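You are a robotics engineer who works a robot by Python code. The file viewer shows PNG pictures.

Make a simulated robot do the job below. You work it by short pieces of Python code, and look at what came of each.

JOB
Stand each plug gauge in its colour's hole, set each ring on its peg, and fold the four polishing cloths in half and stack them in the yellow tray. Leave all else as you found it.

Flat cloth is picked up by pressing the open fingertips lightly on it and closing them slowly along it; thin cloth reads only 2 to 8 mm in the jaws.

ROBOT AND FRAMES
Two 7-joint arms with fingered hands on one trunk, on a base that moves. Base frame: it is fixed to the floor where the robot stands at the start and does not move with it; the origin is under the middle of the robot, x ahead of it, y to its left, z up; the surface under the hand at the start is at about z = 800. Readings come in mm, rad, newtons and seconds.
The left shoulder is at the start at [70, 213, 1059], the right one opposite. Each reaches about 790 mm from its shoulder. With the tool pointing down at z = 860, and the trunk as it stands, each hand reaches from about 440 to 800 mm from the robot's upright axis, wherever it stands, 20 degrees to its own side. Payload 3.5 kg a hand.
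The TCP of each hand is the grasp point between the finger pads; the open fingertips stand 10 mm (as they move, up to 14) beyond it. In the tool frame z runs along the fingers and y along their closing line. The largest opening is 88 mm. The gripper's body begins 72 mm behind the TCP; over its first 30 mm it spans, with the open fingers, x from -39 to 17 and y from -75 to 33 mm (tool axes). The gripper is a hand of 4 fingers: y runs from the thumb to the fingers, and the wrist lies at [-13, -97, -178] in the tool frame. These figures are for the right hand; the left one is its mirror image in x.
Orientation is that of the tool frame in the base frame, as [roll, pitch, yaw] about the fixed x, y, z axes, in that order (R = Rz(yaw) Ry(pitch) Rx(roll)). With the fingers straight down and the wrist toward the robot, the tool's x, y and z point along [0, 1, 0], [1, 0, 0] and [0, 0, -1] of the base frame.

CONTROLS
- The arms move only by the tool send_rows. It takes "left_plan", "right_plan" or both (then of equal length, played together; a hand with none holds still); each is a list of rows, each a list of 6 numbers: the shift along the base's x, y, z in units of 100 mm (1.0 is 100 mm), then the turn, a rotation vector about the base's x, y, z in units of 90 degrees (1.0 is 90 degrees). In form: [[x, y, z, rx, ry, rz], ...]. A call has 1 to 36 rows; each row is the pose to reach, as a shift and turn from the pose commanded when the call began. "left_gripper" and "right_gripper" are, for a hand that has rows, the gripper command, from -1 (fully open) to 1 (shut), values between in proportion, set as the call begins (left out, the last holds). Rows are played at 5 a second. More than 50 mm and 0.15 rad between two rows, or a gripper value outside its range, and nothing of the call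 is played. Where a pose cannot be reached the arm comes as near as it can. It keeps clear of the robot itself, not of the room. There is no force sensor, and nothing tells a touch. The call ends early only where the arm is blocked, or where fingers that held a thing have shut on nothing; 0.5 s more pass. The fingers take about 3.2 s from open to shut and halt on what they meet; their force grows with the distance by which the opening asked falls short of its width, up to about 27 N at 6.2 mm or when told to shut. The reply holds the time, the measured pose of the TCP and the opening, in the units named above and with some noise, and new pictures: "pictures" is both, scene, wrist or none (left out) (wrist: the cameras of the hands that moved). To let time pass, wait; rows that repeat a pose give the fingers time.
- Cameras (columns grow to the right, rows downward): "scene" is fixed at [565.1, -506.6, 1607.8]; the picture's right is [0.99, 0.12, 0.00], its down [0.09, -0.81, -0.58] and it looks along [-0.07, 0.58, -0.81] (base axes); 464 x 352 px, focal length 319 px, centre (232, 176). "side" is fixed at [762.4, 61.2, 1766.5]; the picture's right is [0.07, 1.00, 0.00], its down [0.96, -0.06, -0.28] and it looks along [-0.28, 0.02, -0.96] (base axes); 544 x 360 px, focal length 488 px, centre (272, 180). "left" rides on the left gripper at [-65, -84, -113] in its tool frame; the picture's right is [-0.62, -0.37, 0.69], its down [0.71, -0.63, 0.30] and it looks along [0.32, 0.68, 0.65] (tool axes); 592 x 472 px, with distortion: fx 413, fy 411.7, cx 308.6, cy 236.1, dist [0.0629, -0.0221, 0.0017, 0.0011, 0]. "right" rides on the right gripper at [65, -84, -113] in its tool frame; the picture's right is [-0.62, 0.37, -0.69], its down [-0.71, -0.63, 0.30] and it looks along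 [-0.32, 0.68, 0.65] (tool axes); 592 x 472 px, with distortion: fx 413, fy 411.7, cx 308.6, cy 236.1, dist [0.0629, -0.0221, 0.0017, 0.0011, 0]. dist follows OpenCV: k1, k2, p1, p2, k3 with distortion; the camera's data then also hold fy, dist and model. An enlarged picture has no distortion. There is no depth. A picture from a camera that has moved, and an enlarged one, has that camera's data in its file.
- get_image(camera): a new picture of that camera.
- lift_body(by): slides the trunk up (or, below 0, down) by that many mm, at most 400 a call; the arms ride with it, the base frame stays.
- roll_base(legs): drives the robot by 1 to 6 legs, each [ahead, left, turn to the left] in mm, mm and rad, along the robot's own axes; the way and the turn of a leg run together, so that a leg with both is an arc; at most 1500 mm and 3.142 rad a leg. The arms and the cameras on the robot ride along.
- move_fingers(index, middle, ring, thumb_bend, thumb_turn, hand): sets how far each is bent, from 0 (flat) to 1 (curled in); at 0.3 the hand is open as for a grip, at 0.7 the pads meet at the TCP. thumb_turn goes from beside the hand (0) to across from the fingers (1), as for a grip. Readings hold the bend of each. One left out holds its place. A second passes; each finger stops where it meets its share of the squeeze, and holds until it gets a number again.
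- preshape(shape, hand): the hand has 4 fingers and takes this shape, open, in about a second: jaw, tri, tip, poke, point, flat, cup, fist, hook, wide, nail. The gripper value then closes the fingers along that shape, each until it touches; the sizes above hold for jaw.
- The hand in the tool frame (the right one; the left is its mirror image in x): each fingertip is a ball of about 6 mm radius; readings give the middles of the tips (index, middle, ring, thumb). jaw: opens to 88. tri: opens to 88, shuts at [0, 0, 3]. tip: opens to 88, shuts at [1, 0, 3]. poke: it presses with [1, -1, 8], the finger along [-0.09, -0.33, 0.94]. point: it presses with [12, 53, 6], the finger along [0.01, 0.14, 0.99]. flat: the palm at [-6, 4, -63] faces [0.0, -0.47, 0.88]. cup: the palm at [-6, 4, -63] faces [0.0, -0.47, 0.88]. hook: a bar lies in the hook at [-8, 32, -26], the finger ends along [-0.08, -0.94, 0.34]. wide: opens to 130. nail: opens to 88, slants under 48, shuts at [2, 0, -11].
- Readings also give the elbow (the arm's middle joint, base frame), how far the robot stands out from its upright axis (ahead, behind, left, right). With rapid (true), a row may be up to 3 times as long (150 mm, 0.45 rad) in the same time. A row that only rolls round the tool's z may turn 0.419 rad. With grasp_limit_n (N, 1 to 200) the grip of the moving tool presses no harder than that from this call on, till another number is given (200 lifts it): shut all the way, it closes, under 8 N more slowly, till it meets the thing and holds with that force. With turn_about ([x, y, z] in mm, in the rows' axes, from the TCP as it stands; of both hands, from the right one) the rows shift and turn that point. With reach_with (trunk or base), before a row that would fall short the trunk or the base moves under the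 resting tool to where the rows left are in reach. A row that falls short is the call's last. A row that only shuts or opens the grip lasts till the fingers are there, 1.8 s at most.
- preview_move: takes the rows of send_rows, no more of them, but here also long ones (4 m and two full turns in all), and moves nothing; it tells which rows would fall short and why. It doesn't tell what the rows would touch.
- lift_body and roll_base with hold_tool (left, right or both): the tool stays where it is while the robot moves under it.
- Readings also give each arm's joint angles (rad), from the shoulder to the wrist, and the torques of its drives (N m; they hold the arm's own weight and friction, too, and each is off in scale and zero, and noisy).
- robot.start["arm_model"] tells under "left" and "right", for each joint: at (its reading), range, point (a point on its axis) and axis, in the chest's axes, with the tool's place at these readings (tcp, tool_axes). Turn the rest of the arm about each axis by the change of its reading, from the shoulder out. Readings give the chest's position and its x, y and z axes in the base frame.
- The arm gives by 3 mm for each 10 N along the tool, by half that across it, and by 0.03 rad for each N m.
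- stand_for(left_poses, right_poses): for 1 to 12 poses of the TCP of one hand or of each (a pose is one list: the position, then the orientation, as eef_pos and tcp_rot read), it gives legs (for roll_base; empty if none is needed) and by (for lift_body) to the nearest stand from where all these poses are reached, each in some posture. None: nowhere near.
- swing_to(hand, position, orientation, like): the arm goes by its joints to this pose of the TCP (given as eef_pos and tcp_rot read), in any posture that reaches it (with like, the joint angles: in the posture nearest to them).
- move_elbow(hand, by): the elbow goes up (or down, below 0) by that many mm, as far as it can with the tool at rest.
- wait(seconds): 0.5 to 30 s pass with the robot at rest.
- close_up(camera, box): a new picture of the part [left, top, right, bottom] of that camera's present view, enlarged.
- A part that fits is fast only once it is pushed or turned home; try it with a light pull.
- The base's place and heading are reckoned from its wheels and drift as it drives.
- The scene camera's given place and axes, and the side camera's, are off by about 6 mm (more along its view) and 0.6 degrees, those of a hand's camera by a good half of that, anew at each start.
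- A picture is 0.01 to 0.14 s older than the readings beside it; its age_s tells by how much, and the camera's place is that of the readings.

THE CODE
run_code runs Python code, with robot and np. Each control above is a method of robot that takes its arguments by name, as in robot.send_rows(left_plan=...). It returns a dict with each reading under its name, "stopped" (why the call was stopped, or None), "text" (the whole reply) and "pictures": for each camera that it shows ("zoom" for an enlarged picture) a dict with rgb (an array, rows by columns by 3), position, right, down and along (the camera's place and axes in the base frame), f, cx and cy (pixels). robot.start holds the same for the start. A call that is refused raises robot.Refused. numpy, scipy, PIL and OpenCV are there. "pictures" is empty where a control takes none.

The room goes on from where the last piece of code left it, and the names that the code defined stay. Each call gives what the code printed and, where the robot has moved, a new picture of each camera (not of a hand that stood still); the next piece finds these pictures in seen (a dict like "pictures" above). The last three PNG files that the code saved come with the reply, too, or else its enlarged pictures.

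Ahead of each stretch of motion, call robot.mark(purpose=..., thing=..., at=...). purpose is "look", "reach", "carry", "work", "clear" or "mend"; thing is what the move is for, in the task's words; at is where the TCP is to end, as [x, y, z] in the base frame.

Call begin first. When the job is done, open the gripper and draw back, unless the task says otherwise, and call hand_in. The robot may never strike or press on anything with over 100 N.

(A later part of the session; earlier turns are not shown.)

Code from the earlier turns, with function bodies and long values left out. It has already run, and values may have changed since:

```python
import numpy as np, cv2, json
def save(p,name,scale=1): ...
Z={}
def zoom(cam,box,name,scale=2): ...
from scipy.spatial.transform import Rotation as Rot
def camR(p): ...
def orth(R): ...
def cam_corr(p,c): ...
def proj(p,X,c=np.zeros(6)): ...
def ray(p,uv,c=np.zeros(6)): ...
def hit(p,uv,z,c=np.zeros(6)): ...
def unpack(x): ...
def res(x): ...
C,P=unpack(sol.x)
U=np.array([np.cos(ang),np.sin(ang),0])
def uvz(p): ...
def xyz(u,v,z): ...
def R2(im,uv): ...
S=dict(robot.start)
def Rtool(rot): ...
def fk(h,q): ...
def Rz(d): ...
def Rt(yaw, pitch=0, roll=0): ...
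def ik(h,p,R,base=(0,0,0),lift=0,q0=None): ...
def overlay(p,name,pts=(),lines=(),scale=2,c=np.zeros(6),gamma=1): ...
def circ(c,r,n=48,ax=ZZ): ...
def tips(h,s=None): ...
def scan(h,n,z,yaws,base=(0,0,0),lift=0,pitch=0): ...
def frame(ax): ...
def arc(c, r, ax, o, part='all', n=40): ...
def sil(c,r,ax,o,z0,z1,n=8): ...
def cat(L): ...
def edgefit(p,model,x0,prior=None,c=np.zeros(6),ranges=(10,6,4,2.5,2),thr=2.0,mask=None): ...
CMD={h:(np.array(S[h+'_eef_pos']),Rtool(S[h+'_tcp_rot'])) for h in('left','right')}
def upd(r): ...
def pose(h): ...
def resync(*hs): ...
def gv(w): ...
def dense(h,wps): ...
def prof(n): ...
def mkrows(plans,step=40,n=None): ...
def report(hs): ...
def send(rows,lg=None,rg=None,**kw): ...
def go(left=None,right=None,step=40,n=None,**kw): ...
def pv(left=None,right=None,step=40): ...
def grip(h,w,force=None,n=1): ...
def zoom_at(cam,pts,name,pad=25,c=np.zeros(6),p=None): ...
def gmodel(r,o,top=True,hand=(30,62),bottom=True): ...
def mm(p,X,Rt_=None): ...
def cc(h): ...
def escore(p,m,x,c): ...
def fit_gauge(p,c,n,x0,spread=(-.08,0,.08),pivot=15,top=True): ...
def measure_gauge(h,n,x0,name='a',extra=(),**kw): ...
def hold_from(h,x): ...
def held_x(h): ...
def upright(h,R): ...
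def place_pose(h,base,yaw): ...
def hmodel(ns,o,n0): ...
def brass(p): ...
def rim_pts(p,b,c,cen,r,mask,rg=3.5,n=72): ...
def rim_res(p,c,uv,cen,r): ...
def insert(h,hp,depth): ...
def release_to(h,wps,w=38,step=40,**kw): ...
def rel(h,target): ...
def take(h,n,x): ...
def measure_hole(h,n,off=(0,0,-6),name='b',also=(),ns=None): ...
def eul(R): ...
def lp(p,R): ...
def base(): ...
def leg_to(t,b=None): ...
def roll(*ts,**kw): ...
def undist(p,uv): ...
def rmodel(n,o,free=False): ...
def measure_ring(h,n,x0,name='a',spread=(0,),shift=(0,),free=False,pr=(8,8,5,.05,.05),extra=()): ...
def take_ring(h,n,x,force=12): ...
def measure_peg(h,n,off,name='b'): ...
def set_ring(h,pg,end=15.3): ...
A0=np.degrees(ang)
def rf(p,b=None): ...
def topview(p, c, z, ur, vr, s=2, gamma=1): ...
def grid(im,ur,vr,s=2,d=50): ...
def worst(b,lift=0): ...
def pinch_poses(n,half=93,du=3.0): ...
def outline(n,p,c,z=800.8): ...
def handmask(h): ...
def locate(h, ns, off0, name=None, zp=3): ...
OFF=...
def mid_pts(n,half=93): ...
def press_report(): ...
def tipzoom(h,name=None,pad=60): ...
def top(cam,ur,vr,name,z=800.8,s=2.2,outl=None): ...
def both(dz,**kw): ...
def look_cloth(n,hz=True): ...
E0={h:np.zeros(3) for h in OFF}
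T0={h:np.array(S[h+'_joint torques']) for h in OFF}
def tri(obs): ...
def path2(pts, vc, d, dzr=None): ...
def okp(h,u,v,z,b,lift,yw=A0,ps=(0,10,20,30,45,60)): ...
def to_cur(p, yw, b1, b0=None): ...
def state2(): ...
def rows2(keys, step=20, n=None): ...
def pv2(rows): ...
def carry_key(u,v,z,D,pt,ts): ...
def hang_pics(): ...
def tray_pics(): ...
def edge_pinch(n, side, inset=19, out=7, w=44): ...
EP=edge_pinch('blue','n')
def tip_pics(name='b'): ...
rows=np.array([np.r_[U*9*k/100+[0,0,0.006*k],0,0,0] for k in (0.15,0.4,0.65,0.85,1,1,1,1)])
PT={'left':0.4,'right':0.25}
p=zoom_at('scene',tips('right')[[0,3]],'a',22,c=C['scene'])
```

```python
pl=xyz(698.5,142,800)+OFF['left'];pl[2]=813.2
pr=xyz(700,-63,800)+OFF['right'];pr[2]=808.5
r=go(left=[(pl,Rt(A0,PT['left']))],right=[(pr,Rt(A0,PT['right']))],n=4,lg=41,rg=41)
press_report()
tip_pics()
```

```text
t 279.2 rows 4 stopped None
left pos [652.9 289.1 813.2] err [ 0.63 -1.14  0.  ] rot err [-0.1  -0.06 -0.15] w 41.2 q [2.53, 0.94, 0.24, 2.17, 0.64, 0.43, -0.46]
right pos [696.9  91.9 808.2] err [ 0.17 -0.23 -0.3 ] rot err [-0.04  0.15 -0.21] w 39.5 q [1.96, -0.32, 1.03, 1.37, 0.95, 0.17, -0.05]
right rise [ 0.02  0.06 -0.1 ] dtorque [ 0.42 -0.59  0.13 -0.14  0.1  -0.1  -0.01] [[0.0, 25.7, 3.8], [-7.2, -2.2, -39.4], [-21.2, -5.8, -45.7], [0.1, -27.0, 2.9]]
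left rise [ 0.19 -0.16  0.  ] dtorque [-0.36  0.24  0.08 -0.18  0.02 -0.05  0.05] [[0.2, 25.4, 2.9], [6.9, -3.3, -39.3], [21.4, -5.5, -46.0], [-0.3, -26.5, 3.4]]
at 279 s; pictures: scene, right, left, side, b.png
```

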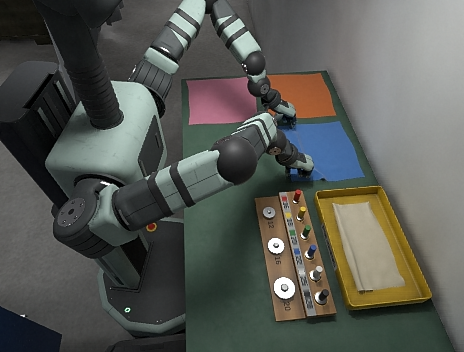

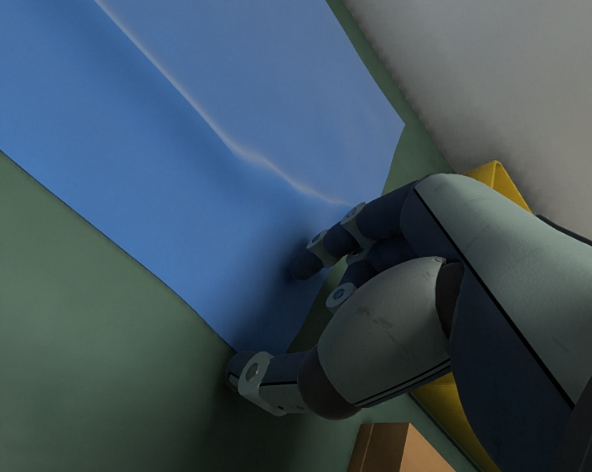

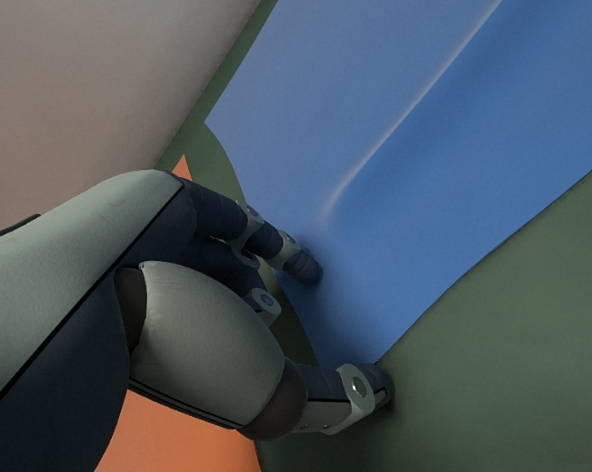

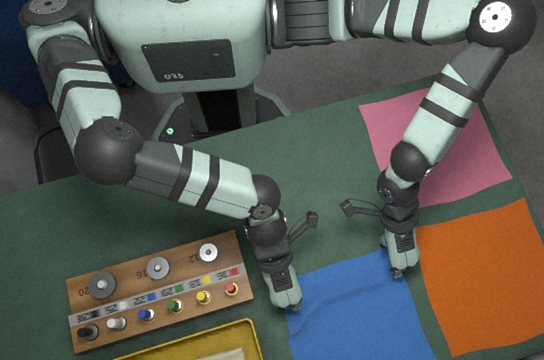

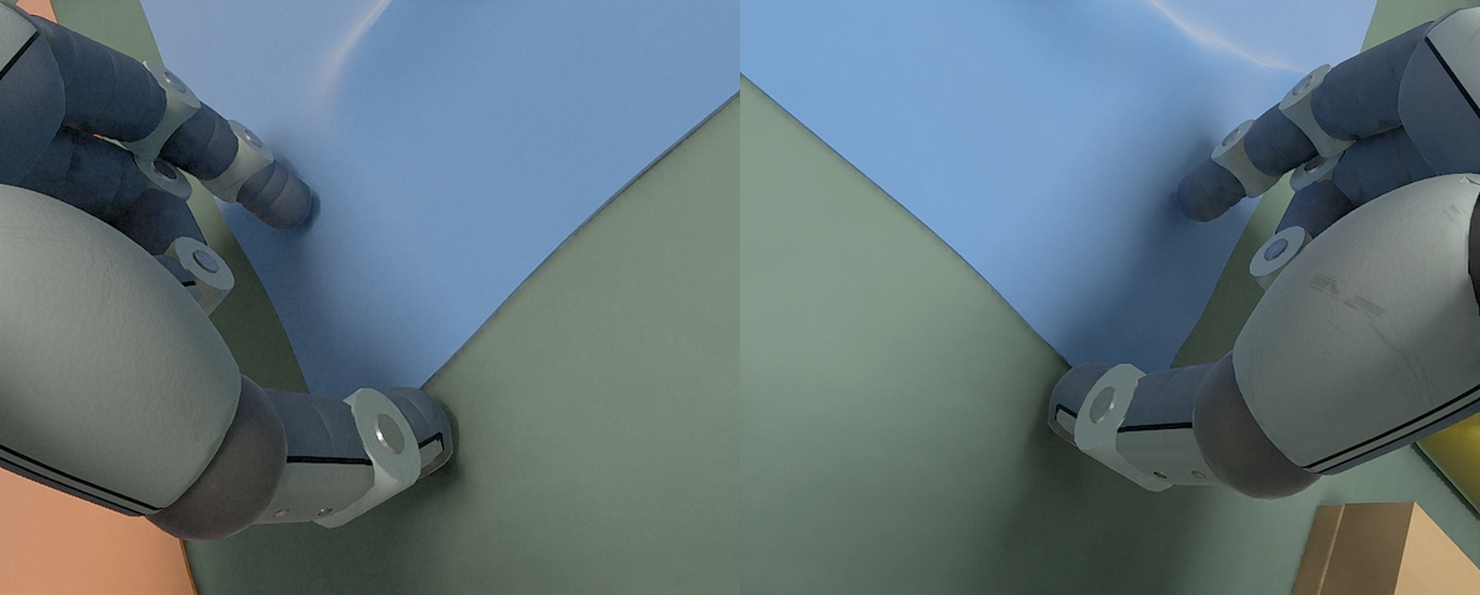

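```python
r=both([-1.6])
press_report()
print(S['left_eef_pos'],S['right_eef_pos'])
```

```text
t 279.9 rows 1 stopped None
left pos [652.9 289.3 812.7] err [ 0.63 -0.94  1.1 ] rot err [-0.09 -0.12 -0.15] w 41.3 q [2.52, 0.94, 0.24, 2.17, 0.63, 0.43, -0.46]
right pos [697.   91.8 807.1] err [ 0.27 -0.33  0.2 ] rot err [-0.01  0.04 -0.21] w 39.9 q [1.95, -0.32, 1.03, 1.37, 0.95, 0.17, -0.05]
right rise [ 0.12 -0.04  0.4 ] dtorque [-0.34 -1.08 -0.15 -0.11  0.18 -0.24 -0.03] [[0.0, 25.7, 3.8], [-7.2, -2.2, -39.4], [-21.2, -5.8, -45.7], [0.1, -27.0, 2.9]]
left rise [0.19 0.04 1.1 ] dtorque [-1.14  0.36 -0.64 -0.39  0.29 -0.21  0.01] [[0.2, 25.4, 2.9], [6.9, -3.3, -39.3], [21.4, -5.5, -46.0], [-1.2, -27.5, 2.8]]
[652.9, 289.3, 812.7] [697.0, 91.8, 807.1]
at 280 s; pictures: scene, side
```

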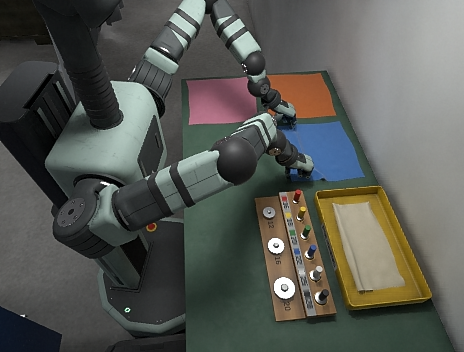

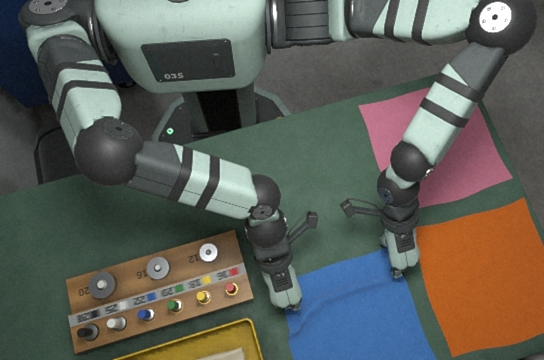

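```python
def tilt_rows(h,dp,dz,n):
    rv=Rot.from_matrix(Rt(A0,dp)@Rt(A0,0).T).as_rotvec()/(np.pi/2)
    return np.array([np.r_[0,0,dz/100,rv]]*n)
r=send({'left':tilt_rows('left',-0.3,0,3),'right':tilt_rows('right',-0.7,-0.4,3)},lg=28,rg=28,grasp_limit_n=7)
press_report()
tip_pics()
top('side',(630,830),(-130,200),'tv',outl='blue',s=3.05)
p=zoom_at('scene',tips('right')[[0,3]],'a',22,c=C['scene']);save((p['rgb']/255.)**0.6*255,'a.png',1.5)
```

```text
t 281.0 rows 3 stopped None
left pos [653.  288.9 812.1] err [ 0.73 -1.34  0.5 ] rot err [-0.14  0.11 -0.03] w 25.7 q [2.52, 0.94, 0.25, 2.17, 0.64, 0.42, -0.45]
right pos [697.5  91.6 807. ] err [ 0.77 -0.53  0.5 ] rot err [ 0.03 -0.13 -0.15] w 28.6 q [1.95, -0.32, 1.03, 1.36, 0.95, 0.16, -0.05]
right rise [ 0.62 -0.24  0.7 ] dtorque [-1.05 -0.93 -0.13  0.79  0.16 -0.67 -0.04] [[0.7, 20.3, 3.0], [-6.8, -2.8, -40.8], [-21.4, -6.4, -46.5], [-0.5, -18.8, 2.2]]
left rise [ 0.29 -0.36  0.5 ] dtorque [-0.45 -0.58 -0.25  0.17  0.21 -0.28  0.08] [[-1.2, 13.8, 2.4], [6.5, -2.5, -42.3], [21.4, -6.4, -49.7], [0.3, -12.6, 0.6]]
at 281 s; pictures: scene, right, left, side, b.png, tv.png, a.png
```

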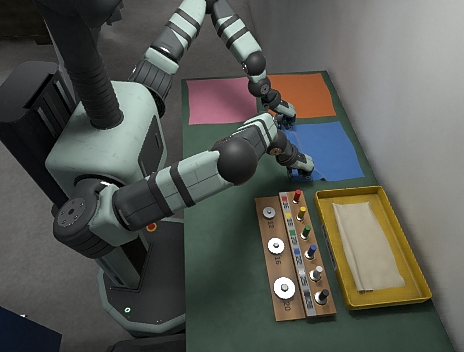

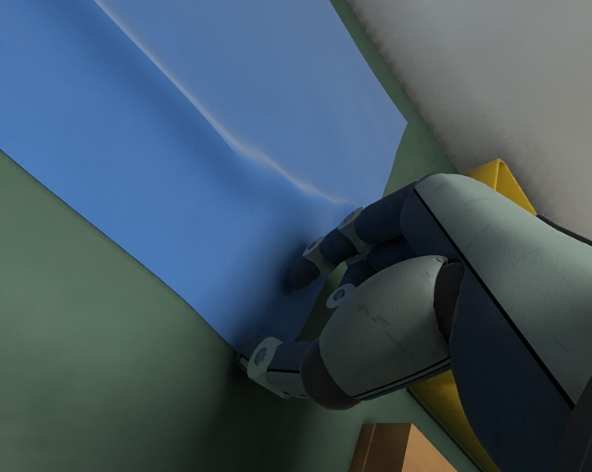

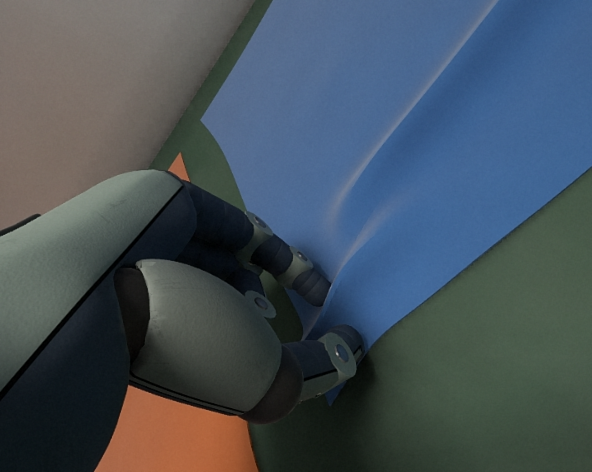

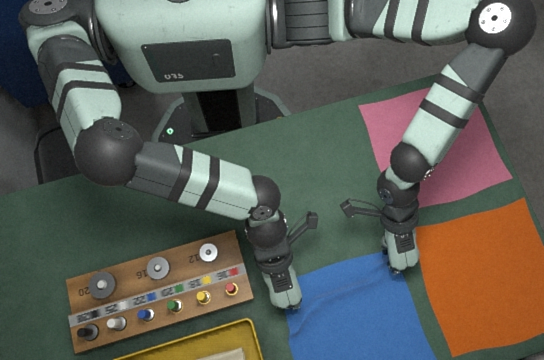

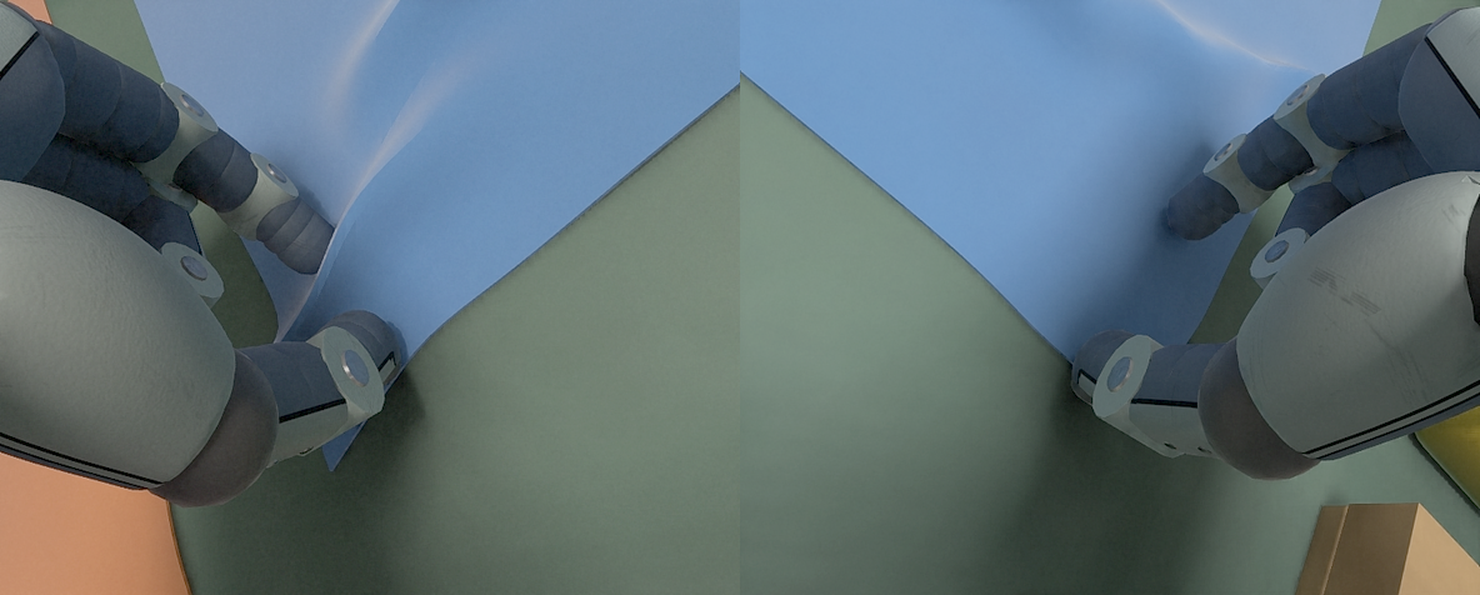

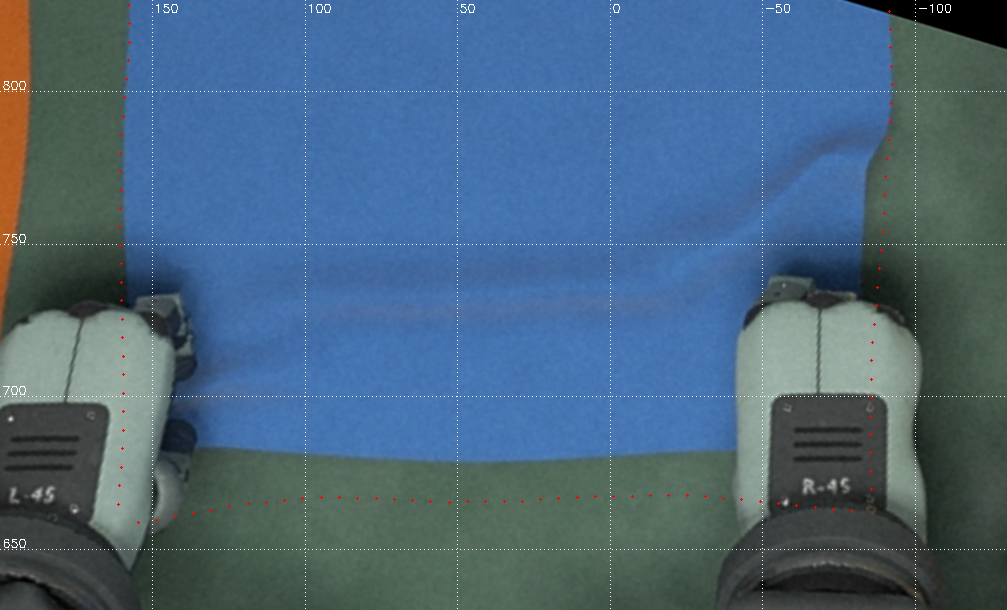

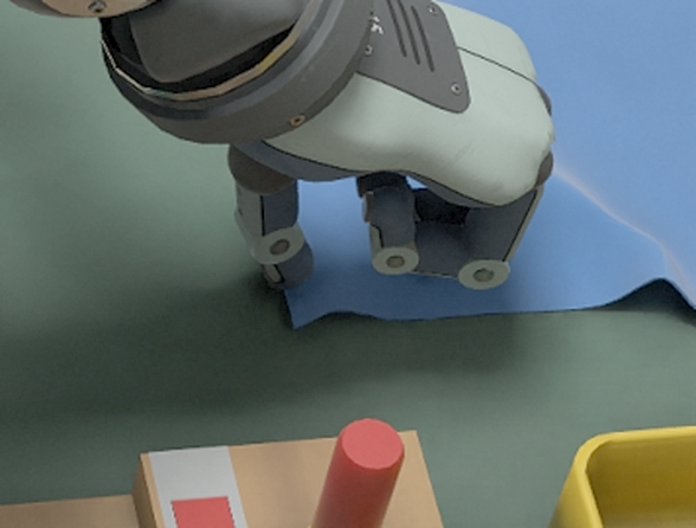

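```python
r=send({'left':tilt_rows('left',0,0,4),'right':tilt_rows('right',0.55,0.0,4)},lg=0,rg=17,grasp_limit_n=7)
press_report()
tip_pics()
p=zoom_at('scene',tips('right')[[0,3]],'a',22,c=C['scene']);save((p['rgb']/255.)**0.6*255,'a.png',1.5)
```

```text
t 282.4 rows 4 stopped None
left pos [653.4 288.9 814. ] err [ 1.13 -1.34  2.4 ] rot err [-0.2  -0.15 -0.09] w 0.0 q [2.53, 0.94, 0.24, 2.17, 0.64, 0.42, -0.46]
right pos [696.3  92.  806.8] err [-0.43 -0.13  0.3 ] rot err [-0.11 -0.02 -0.09] w 18.5 q [1.95, -0.32, 1.03, 1.36, 0.95, 0.17, -0.05]
right rise [-0.58  0.16  0.5 ] dtorque [-0.14 -0.24 -0.21 -0.45  0.03 -0.11 -0.05] [[-0.9, 14.3, 2.3], [-7.2, -2.9, -40.6], [-21.4, -6.4, -46.5], [-0.1, -14.5, 2.0]]
left rise [ 0.69 -0.36  2.4 ] dtorque [-1.78 -0.17 -1.64  0.45  0.67 -0.46  0.03] [[-0.3, 10.2, 4.7], [6.4, -2.9, -38.7], [21.3, -6.3, -47.1], [-0.6, -6.4, 3.7]]
at 283 s; pictures: scene, right, left, side, b.png, a.png
```

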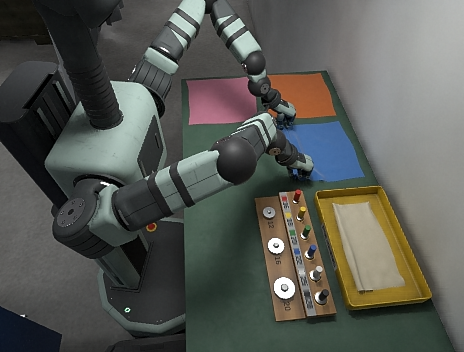

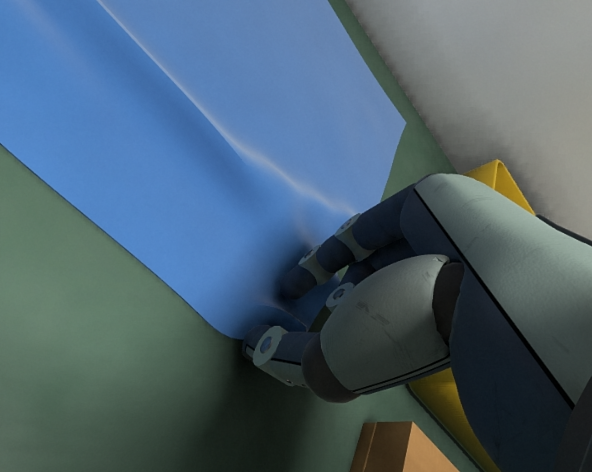

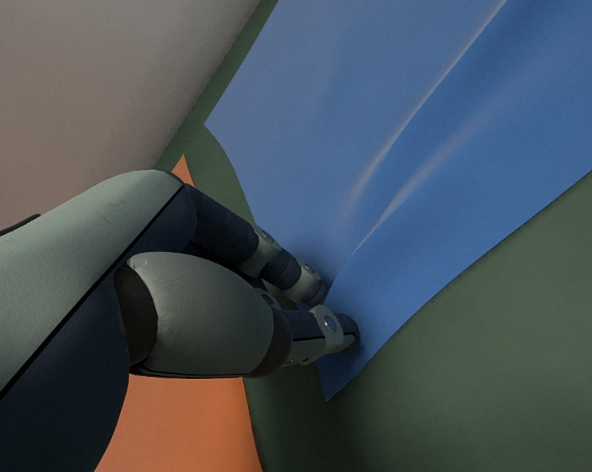

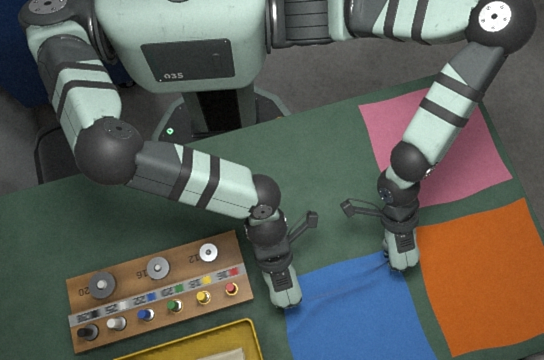

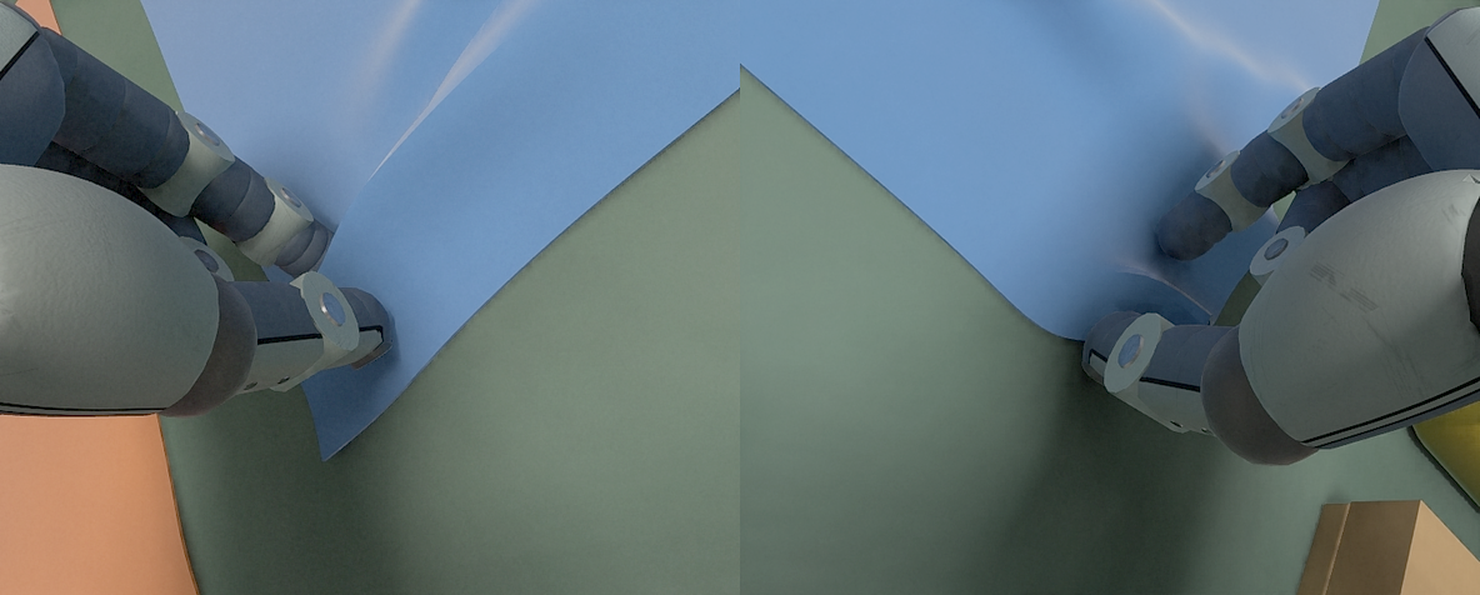

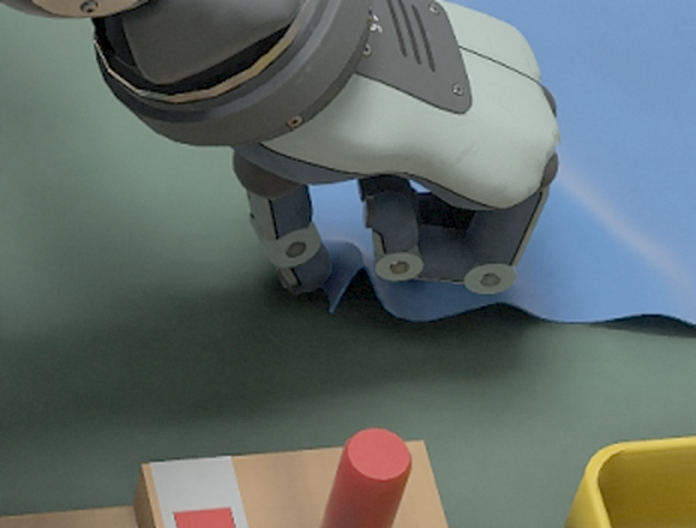

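```python
r=send({'left':np.array([[0,0,z/100,0,0,0] for z in (0.5,1,1.3,1.5,1.5)]),'right':tilt_rows('right',-0.2,0,5)},rg=0,grasp_limit_n=7)
press_report()
tip_pics('c')
robot.mark(purpose='carry',thing='blue polishing cloth',at=list(xyz(807,-410,835)))
r=both([1.5,3.5,7,13,22,30])
print(S['left_fingertips'],S['right_fingertips'])
tip_pics()
```

```text
t 284.0 rows 5 stopped None
left pos [652.9 289.5 814.4] err [ 0.63 -0.74  1.3 ] rot err [-0.11 -0.02 -0.09] w 0.0 q [2.53, 0.94, 0.24, 2.17, 0.64, 0.41, -0.46]
right pos [696.8  92.  808. ] err [ 0.07 -0.13  1.5 ] rot err [ 0.04 -0.19 -0.21] w 0.0 q [1.95, -0.32, 1.03, 1.36, 0.95, 0.17, -0.05]
right rise [-0.08  0.16  1.7 ] dtorque [-1.31 -1.24 -0.63  0.36  0.25 -0.49 -0.07] [[1.2, 6.0, 3.2], [-7.2, -2.9, -40.6], [-20.8, -5.4, -45.8], [0.3, -5.9, 3.6]]
left rise [0.19 0.24 1.3 ] dtorque [-2.4  -0.11 -0.97  0.49  0.3  -0.61  0.01] [[-2.5, 7.6, 5.0], [7.4, -1.3, -49.0], [21.0, -4.7, -53.9], [0.4, -3.7, 3.9]]
t 285.8 rows 6 stopped None
left pos [652.  288.9 843.2] err [-0.27 -1.34  0.1 ] rot err [-0.01  0.06 -0.09] w 0.0 q [2.64, 0.92, 0.24, 2.19, 0.7, 0.34, -0.42]
right pos [696.9  92.2 836.5] err [0.17 0.07 0.  ] rot err [ 0.03 -0.13 -0.21] w 0.0 q [2.02, -0.3, 1.07, 1.38, 0.98, 0.12, -0.05]
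[[-2.5, 7.6, 5.0], [7.4, -1.3, -49.0], [20.9, -3.7, -55.6], [0.4, -3.7, 3.9]] [[1.1, 5.6, 3.8], [-7.2, -2.1, -48.8], [-20.6, -3.4, -55.3], [0.1, -6.0, 3.5]]
at 286 s; pictures: scene, right, left, side, c.png, b.png
```

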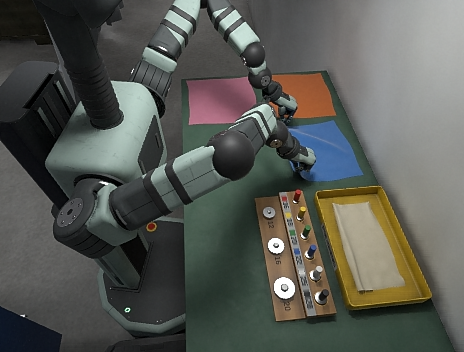

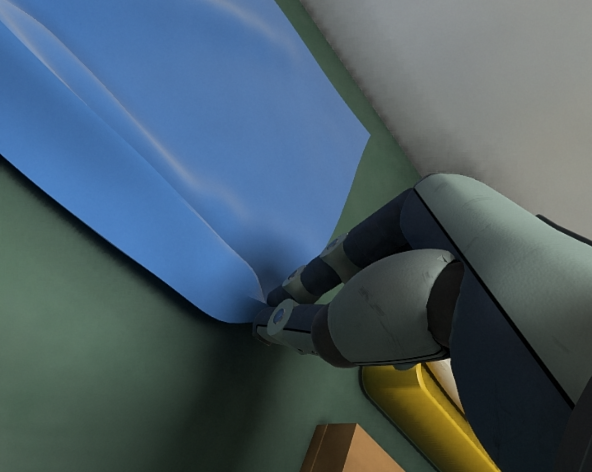

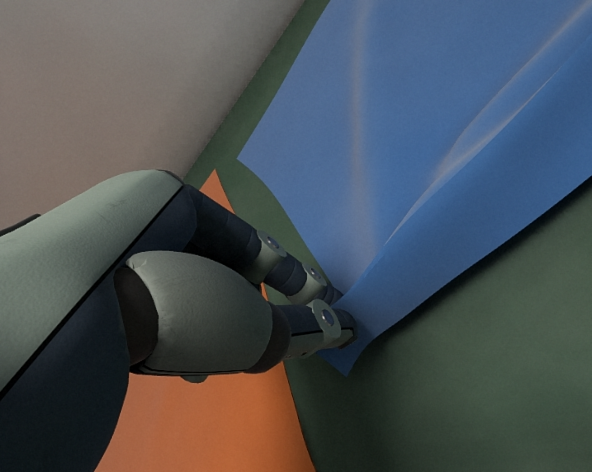

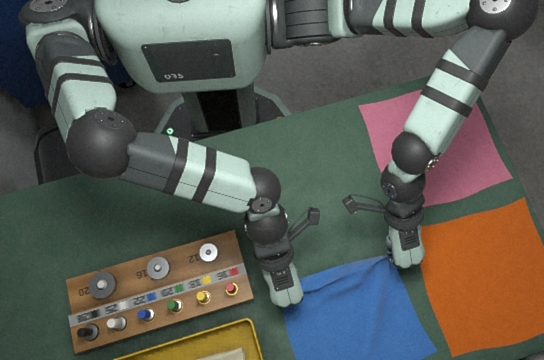

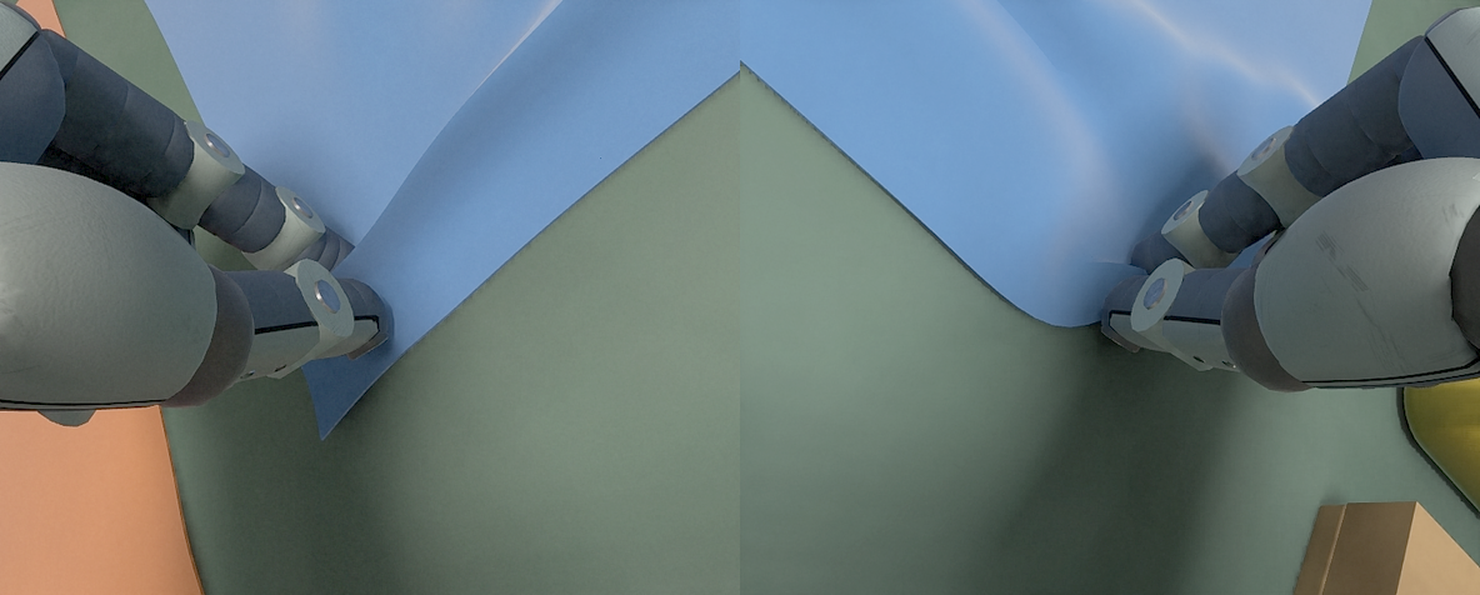

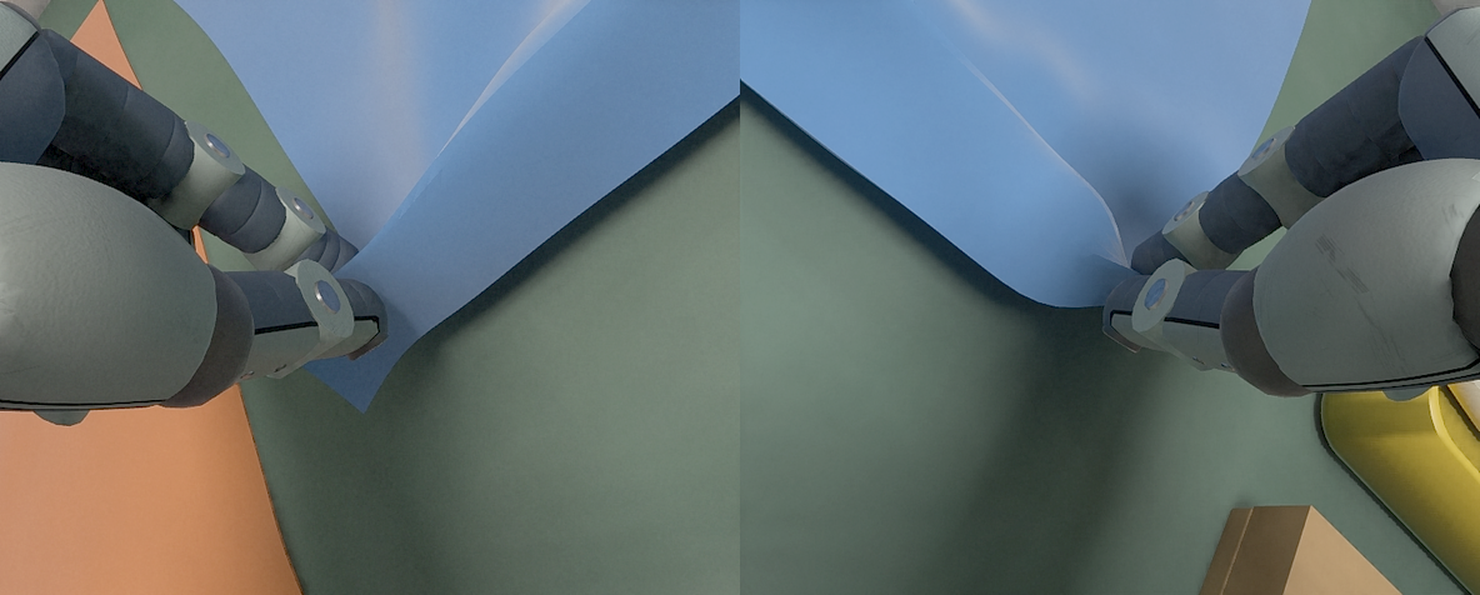

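```python
OFFB={h:OFF[h].copy() for h in OFF}
OFFT={'left':xyz(-8,-11,-4),'right':xyz(-5.3,-2.8,-5)}
OFF.update(OFFT);print(state2())
rows=rows2([(735,40,940,211,0,6),(768,25,1060,211,0,16),(775,-90,1110,211,0,20),(775,-299,1100,211,0,22)],step=30);pv2(rows)
r=send(rows)
print(S['left_fingertips'],S['right_fingertips'])
hang_pics()
```

```text
[706.8   42.91 844.3  211.26  -0.95]
22 ['every row is in reach', 'left fingertips at the last pose, as now bent (base frame): [[802.0, -29.0, 1094.0], [772.0, -27.0, 1140.0], [766.0, -14.0, 1146.0], [791.0, -30.0, 1091.0]]', 'right fingertips at the last pose, as now bent (base frame): [[847.0, -223.0, 1093.0], [823.0, -237.0, 1139.0], [823.0, -251.0, 1144.0], [837.0, -227.0, 1089.0]]']
t 294.4 rows 22 stopped None
left pos [ 793.2  -29.1 1095.5] err [-0.09 -0.72 -0.5 ] rot err [-0.19  0.04  0.02] w 0.0 q [2.49, -0.06, 1.02, 1.37, 1.2, 0.02, 0.01]
right pos [ 841.5 -225.  1094.9] err [ 0.37  0.47 -0.1 ] rot err [0.15 0.12 0.02] w 0.0 q [2.42, 0.6, 0.96, 1.51, 0.72, -0.02, -0.77]
[[-2.4, 5.5, 4.1], [7.4, -1.3, -49.0], [20.9, -3.7, -55.6], [0.4, -3.7, 3.9]] [[1.1, 5.6, 3.8], [-7.2, -2.1, -48.8], [-20.6, -3.4, -55.3], [0.2, -6.4, 3.9]]
at 295 s; pictures: scene, right, left, side, a.png, b.png
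```

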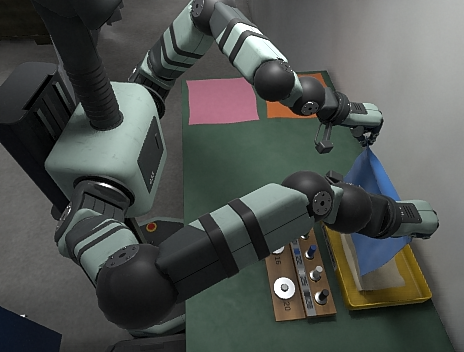

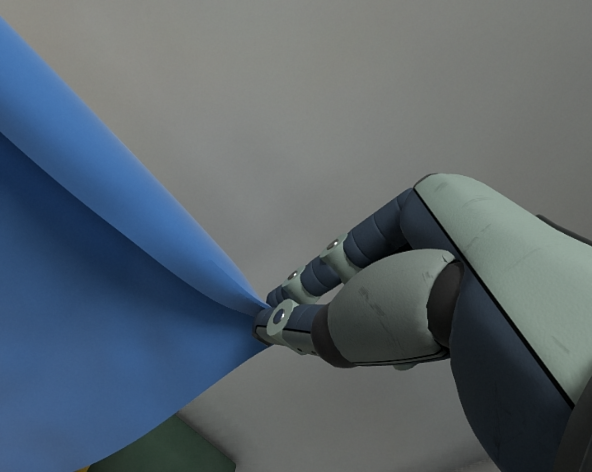

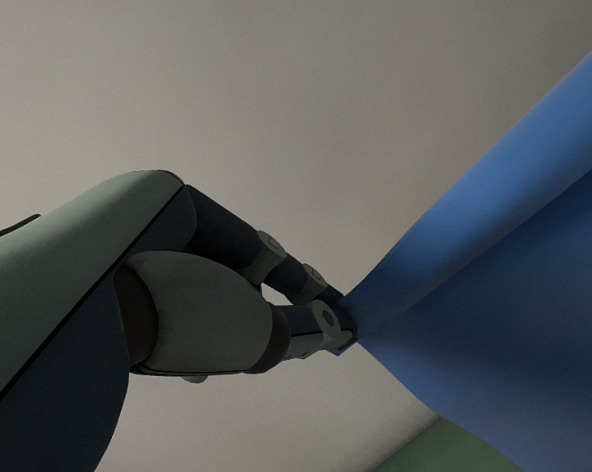

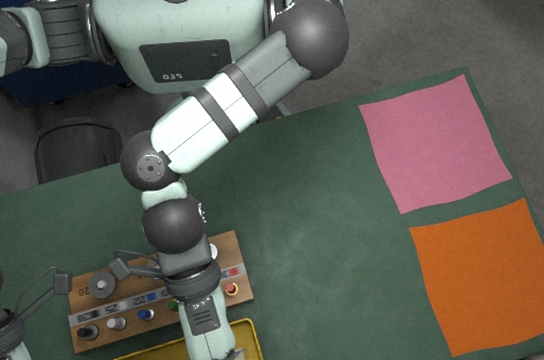

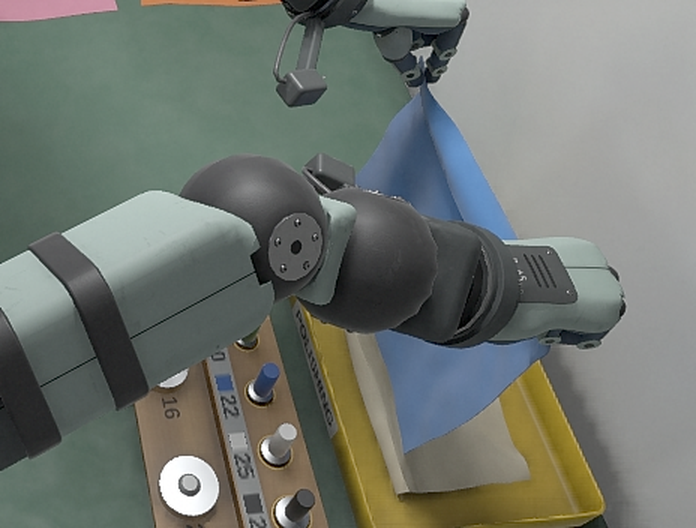

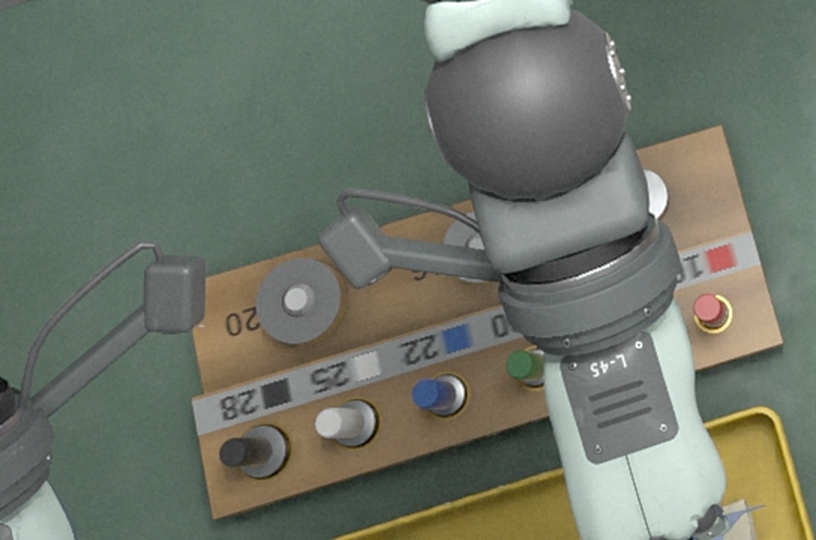

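```python
for z in(860,870,880,890): print(uvz(hit(Z['a'],np.array([405,453])/1.5,z,C['scene'])))
for h,v in(('left',-194),('right',-404)): print(h,okp(h,808,v,835,base(),0,ps=(-30,-20,-15,-10,-5,0)),'|',okp(h,850,v,885,base(),0,ps=(-20,-10,-5,0,5)))
vc=-299
keys1=[(768,vc,1062,211,0,20),(778,vc,1043,211,0,20),(802,vc,1022,211,0,20),(846,vc,976,211,0,20),(886,vc,932,211,0,20),(898,vc,915,211,0,20)]
rows=rows2(keys1,step=14);pv2(rows)
```

```text
[ 767.17 -404.86  860.  ]
[ 762.72 -407.81  870.  ]
[ 758.27 -410.76  880.  ]
[ 753.82 -413.72  890.  ]
left -30 -20 -15 -10 -5 0 | . -10 -5 0 5
right . -20 -15 -10 -5 0 | . -10 -5 0 5
20 ['every row is in reach', 'left fingertips at the last pose, as now bent (base frame): [[921.0, -2.0, 909.0], [894.0, 1.0, 956.0], [887.0, 14.0, 962.0], [911.0, -2.0, 906.0]]', 'right fingertips at the last pose, as now bent (base frame): [[967.0, -196.0, 907.0], [944.0, -209.0, 955.0], [945.0, -224.0, 960.0], [957.0, -199.0, 904.0]]']
at 296 s; pictures: scene, side
```

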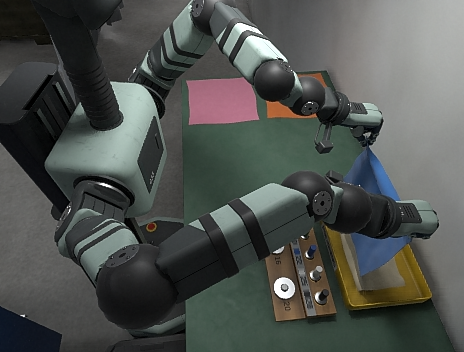

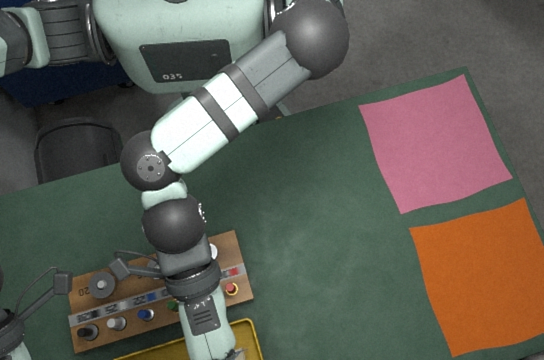

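```python
keys1=[(778,vc,1064,211,0,21),(789,vc,1044,211,0,20),(812,vc,1022,211,0,20),(852,vc,977,211,0,20),(889,vc,933,211,0,20),(899,vc,918,211,0,20)]
robot.mark(purpose='work',thing='blue polishing cloth',at=list(xyz(899,-404,918)))
r=send(rows2(keys1,step=14))
tray_pics()
```

```text
t 300.8 rows 19 stopped None
left pos [914.5  -1.1 913.4] err [ 0.33 -0.37 -0.6 ] rot err [-0.19  0.04 -0.03] w 0.0 q [1.98, -0.16, 0.72, 0.94, 0.85, 0.14, -0.12]
right pos [ 961.9 -197.8  912.9] err [-0.11  0.03 -0.1 ] rot err [-0.04  0.19  0.02] w 0.0 q [1.87, 0.29, 0.88, 0.9, 0.37, -0.04, -0.88]
at 301 s; pictures: scene, right, left, side, a.png, b.png
```

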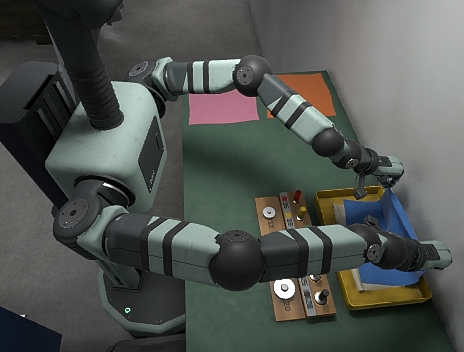

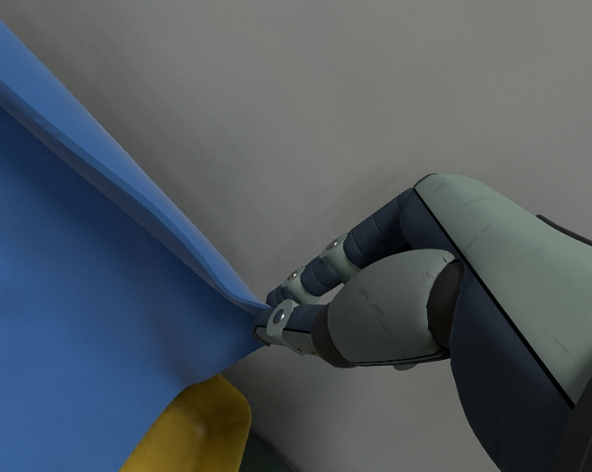

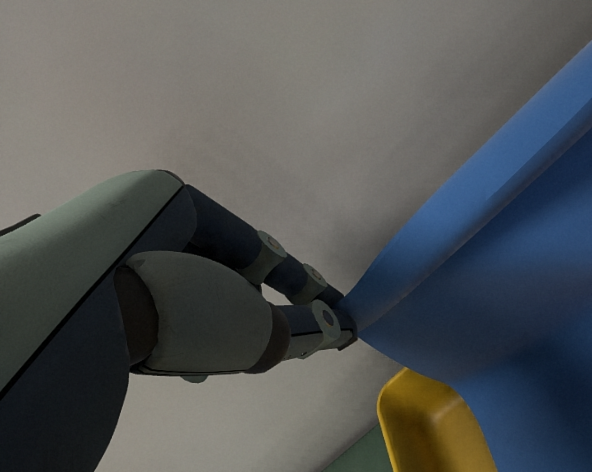

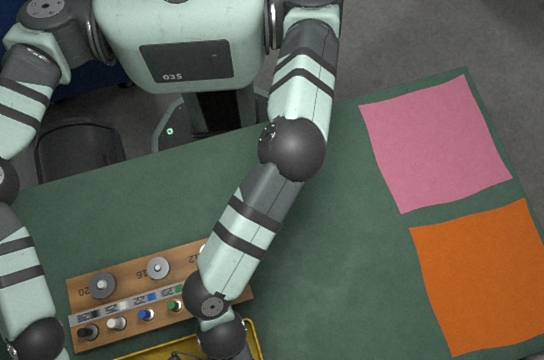

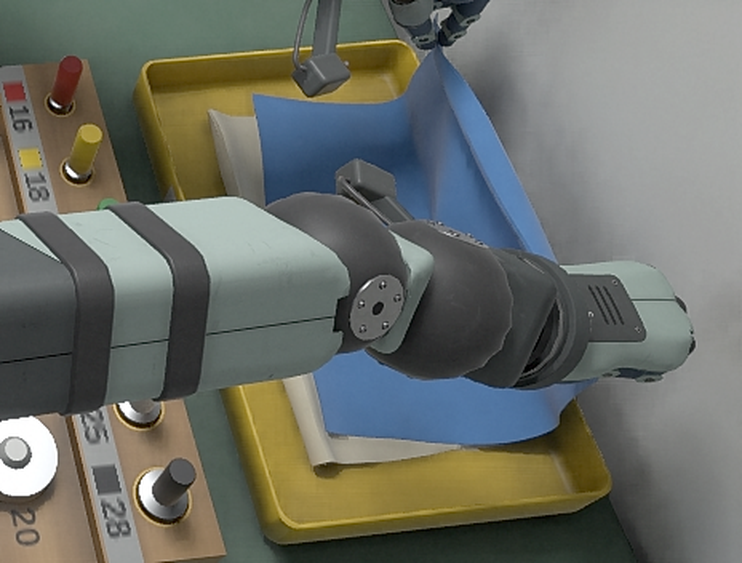

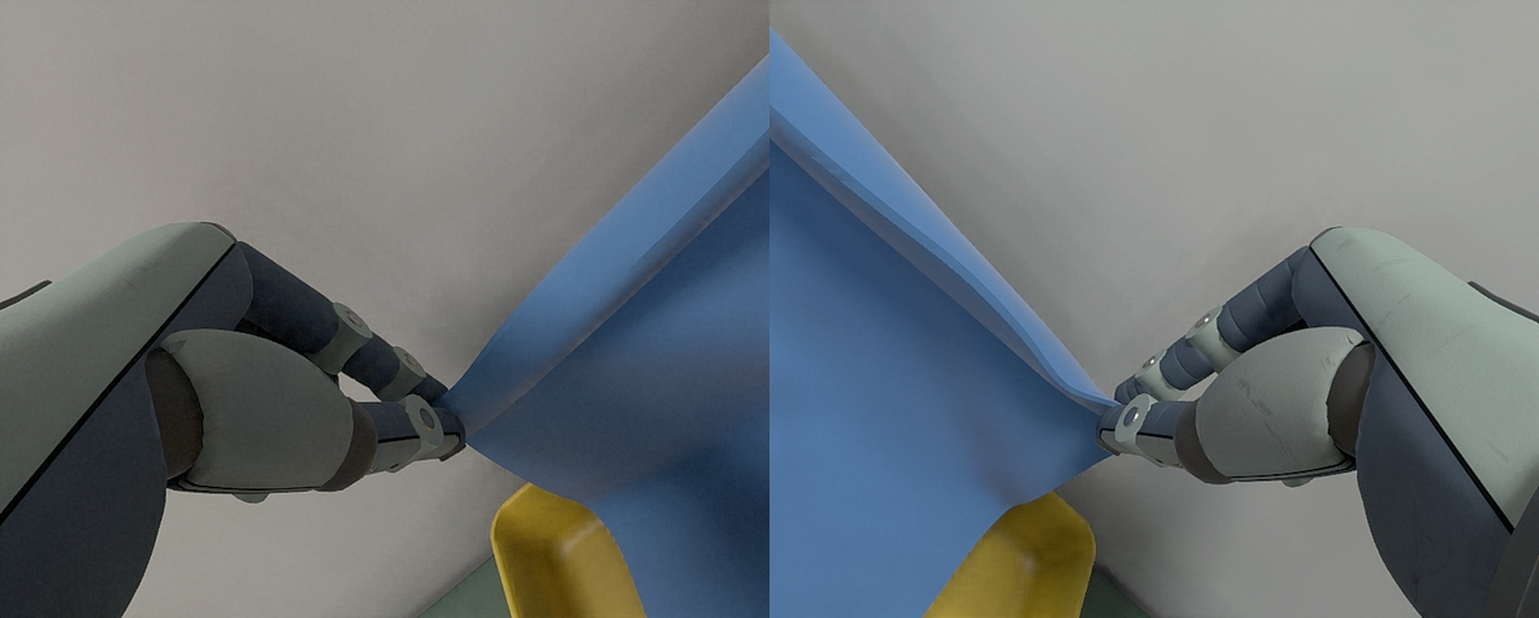

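```python
for nm,uv in {'L':(253,94),'L2':(265,200),'R2':(314,376),'R':(329,434),'cream foldL':(208,110),'cream foldR':(315,467)}.items(): print(nm,[uvz(hit(Z['a'],np.array(uv)/1.6,z,C['scene'])) for z in(808,815)])
T=tips('left')[[0,3]]-OFF['left']
p=zoom_at('scene',T,'t',20,c=C['scene']);uv=proj(p,T,C['scene']);im=p['rgb'].copy()
for a in uv: cv2.circle(im,(int(a[0]),int(a[1])),3,(255,0,0),-1)
save(im,'t.png',1.5)
p=zoom_at('scene',[xyz(u,v,805) for u in(750,920) for v in(-155,-260)],'c',2,c=C['scene']);save((p['rgb']/255.)**0.7*255,'c.png',1.8)
```

```text
L [array([ 816.44, -162.49,  808.  ]), array([ 813.1 , -166.55,  815.  ])]
L2 [array([ 798.25, -246.58,  808.  ]), array([ 795.06, -249.91,  815.  ])]
R2 [array([ 790.25, -369.7 ,  808.  ]), array([ 787.13, -371.94,  815.  ])]
R [array([ 787.19, -405.89,  808.  ]), array([ 784.1 , -407.81,  815.  ])]
cream foldL [array([ 780.05, -172.39,  808.  ]), array([ 777.03, -176.37,  815.  ])]
cream foldR [array([ 771.97, -424.24,  808.  ]), array([ 769.02, -426.01,  815.  ])]
at 301 s; pictures: t.png, c.png
```

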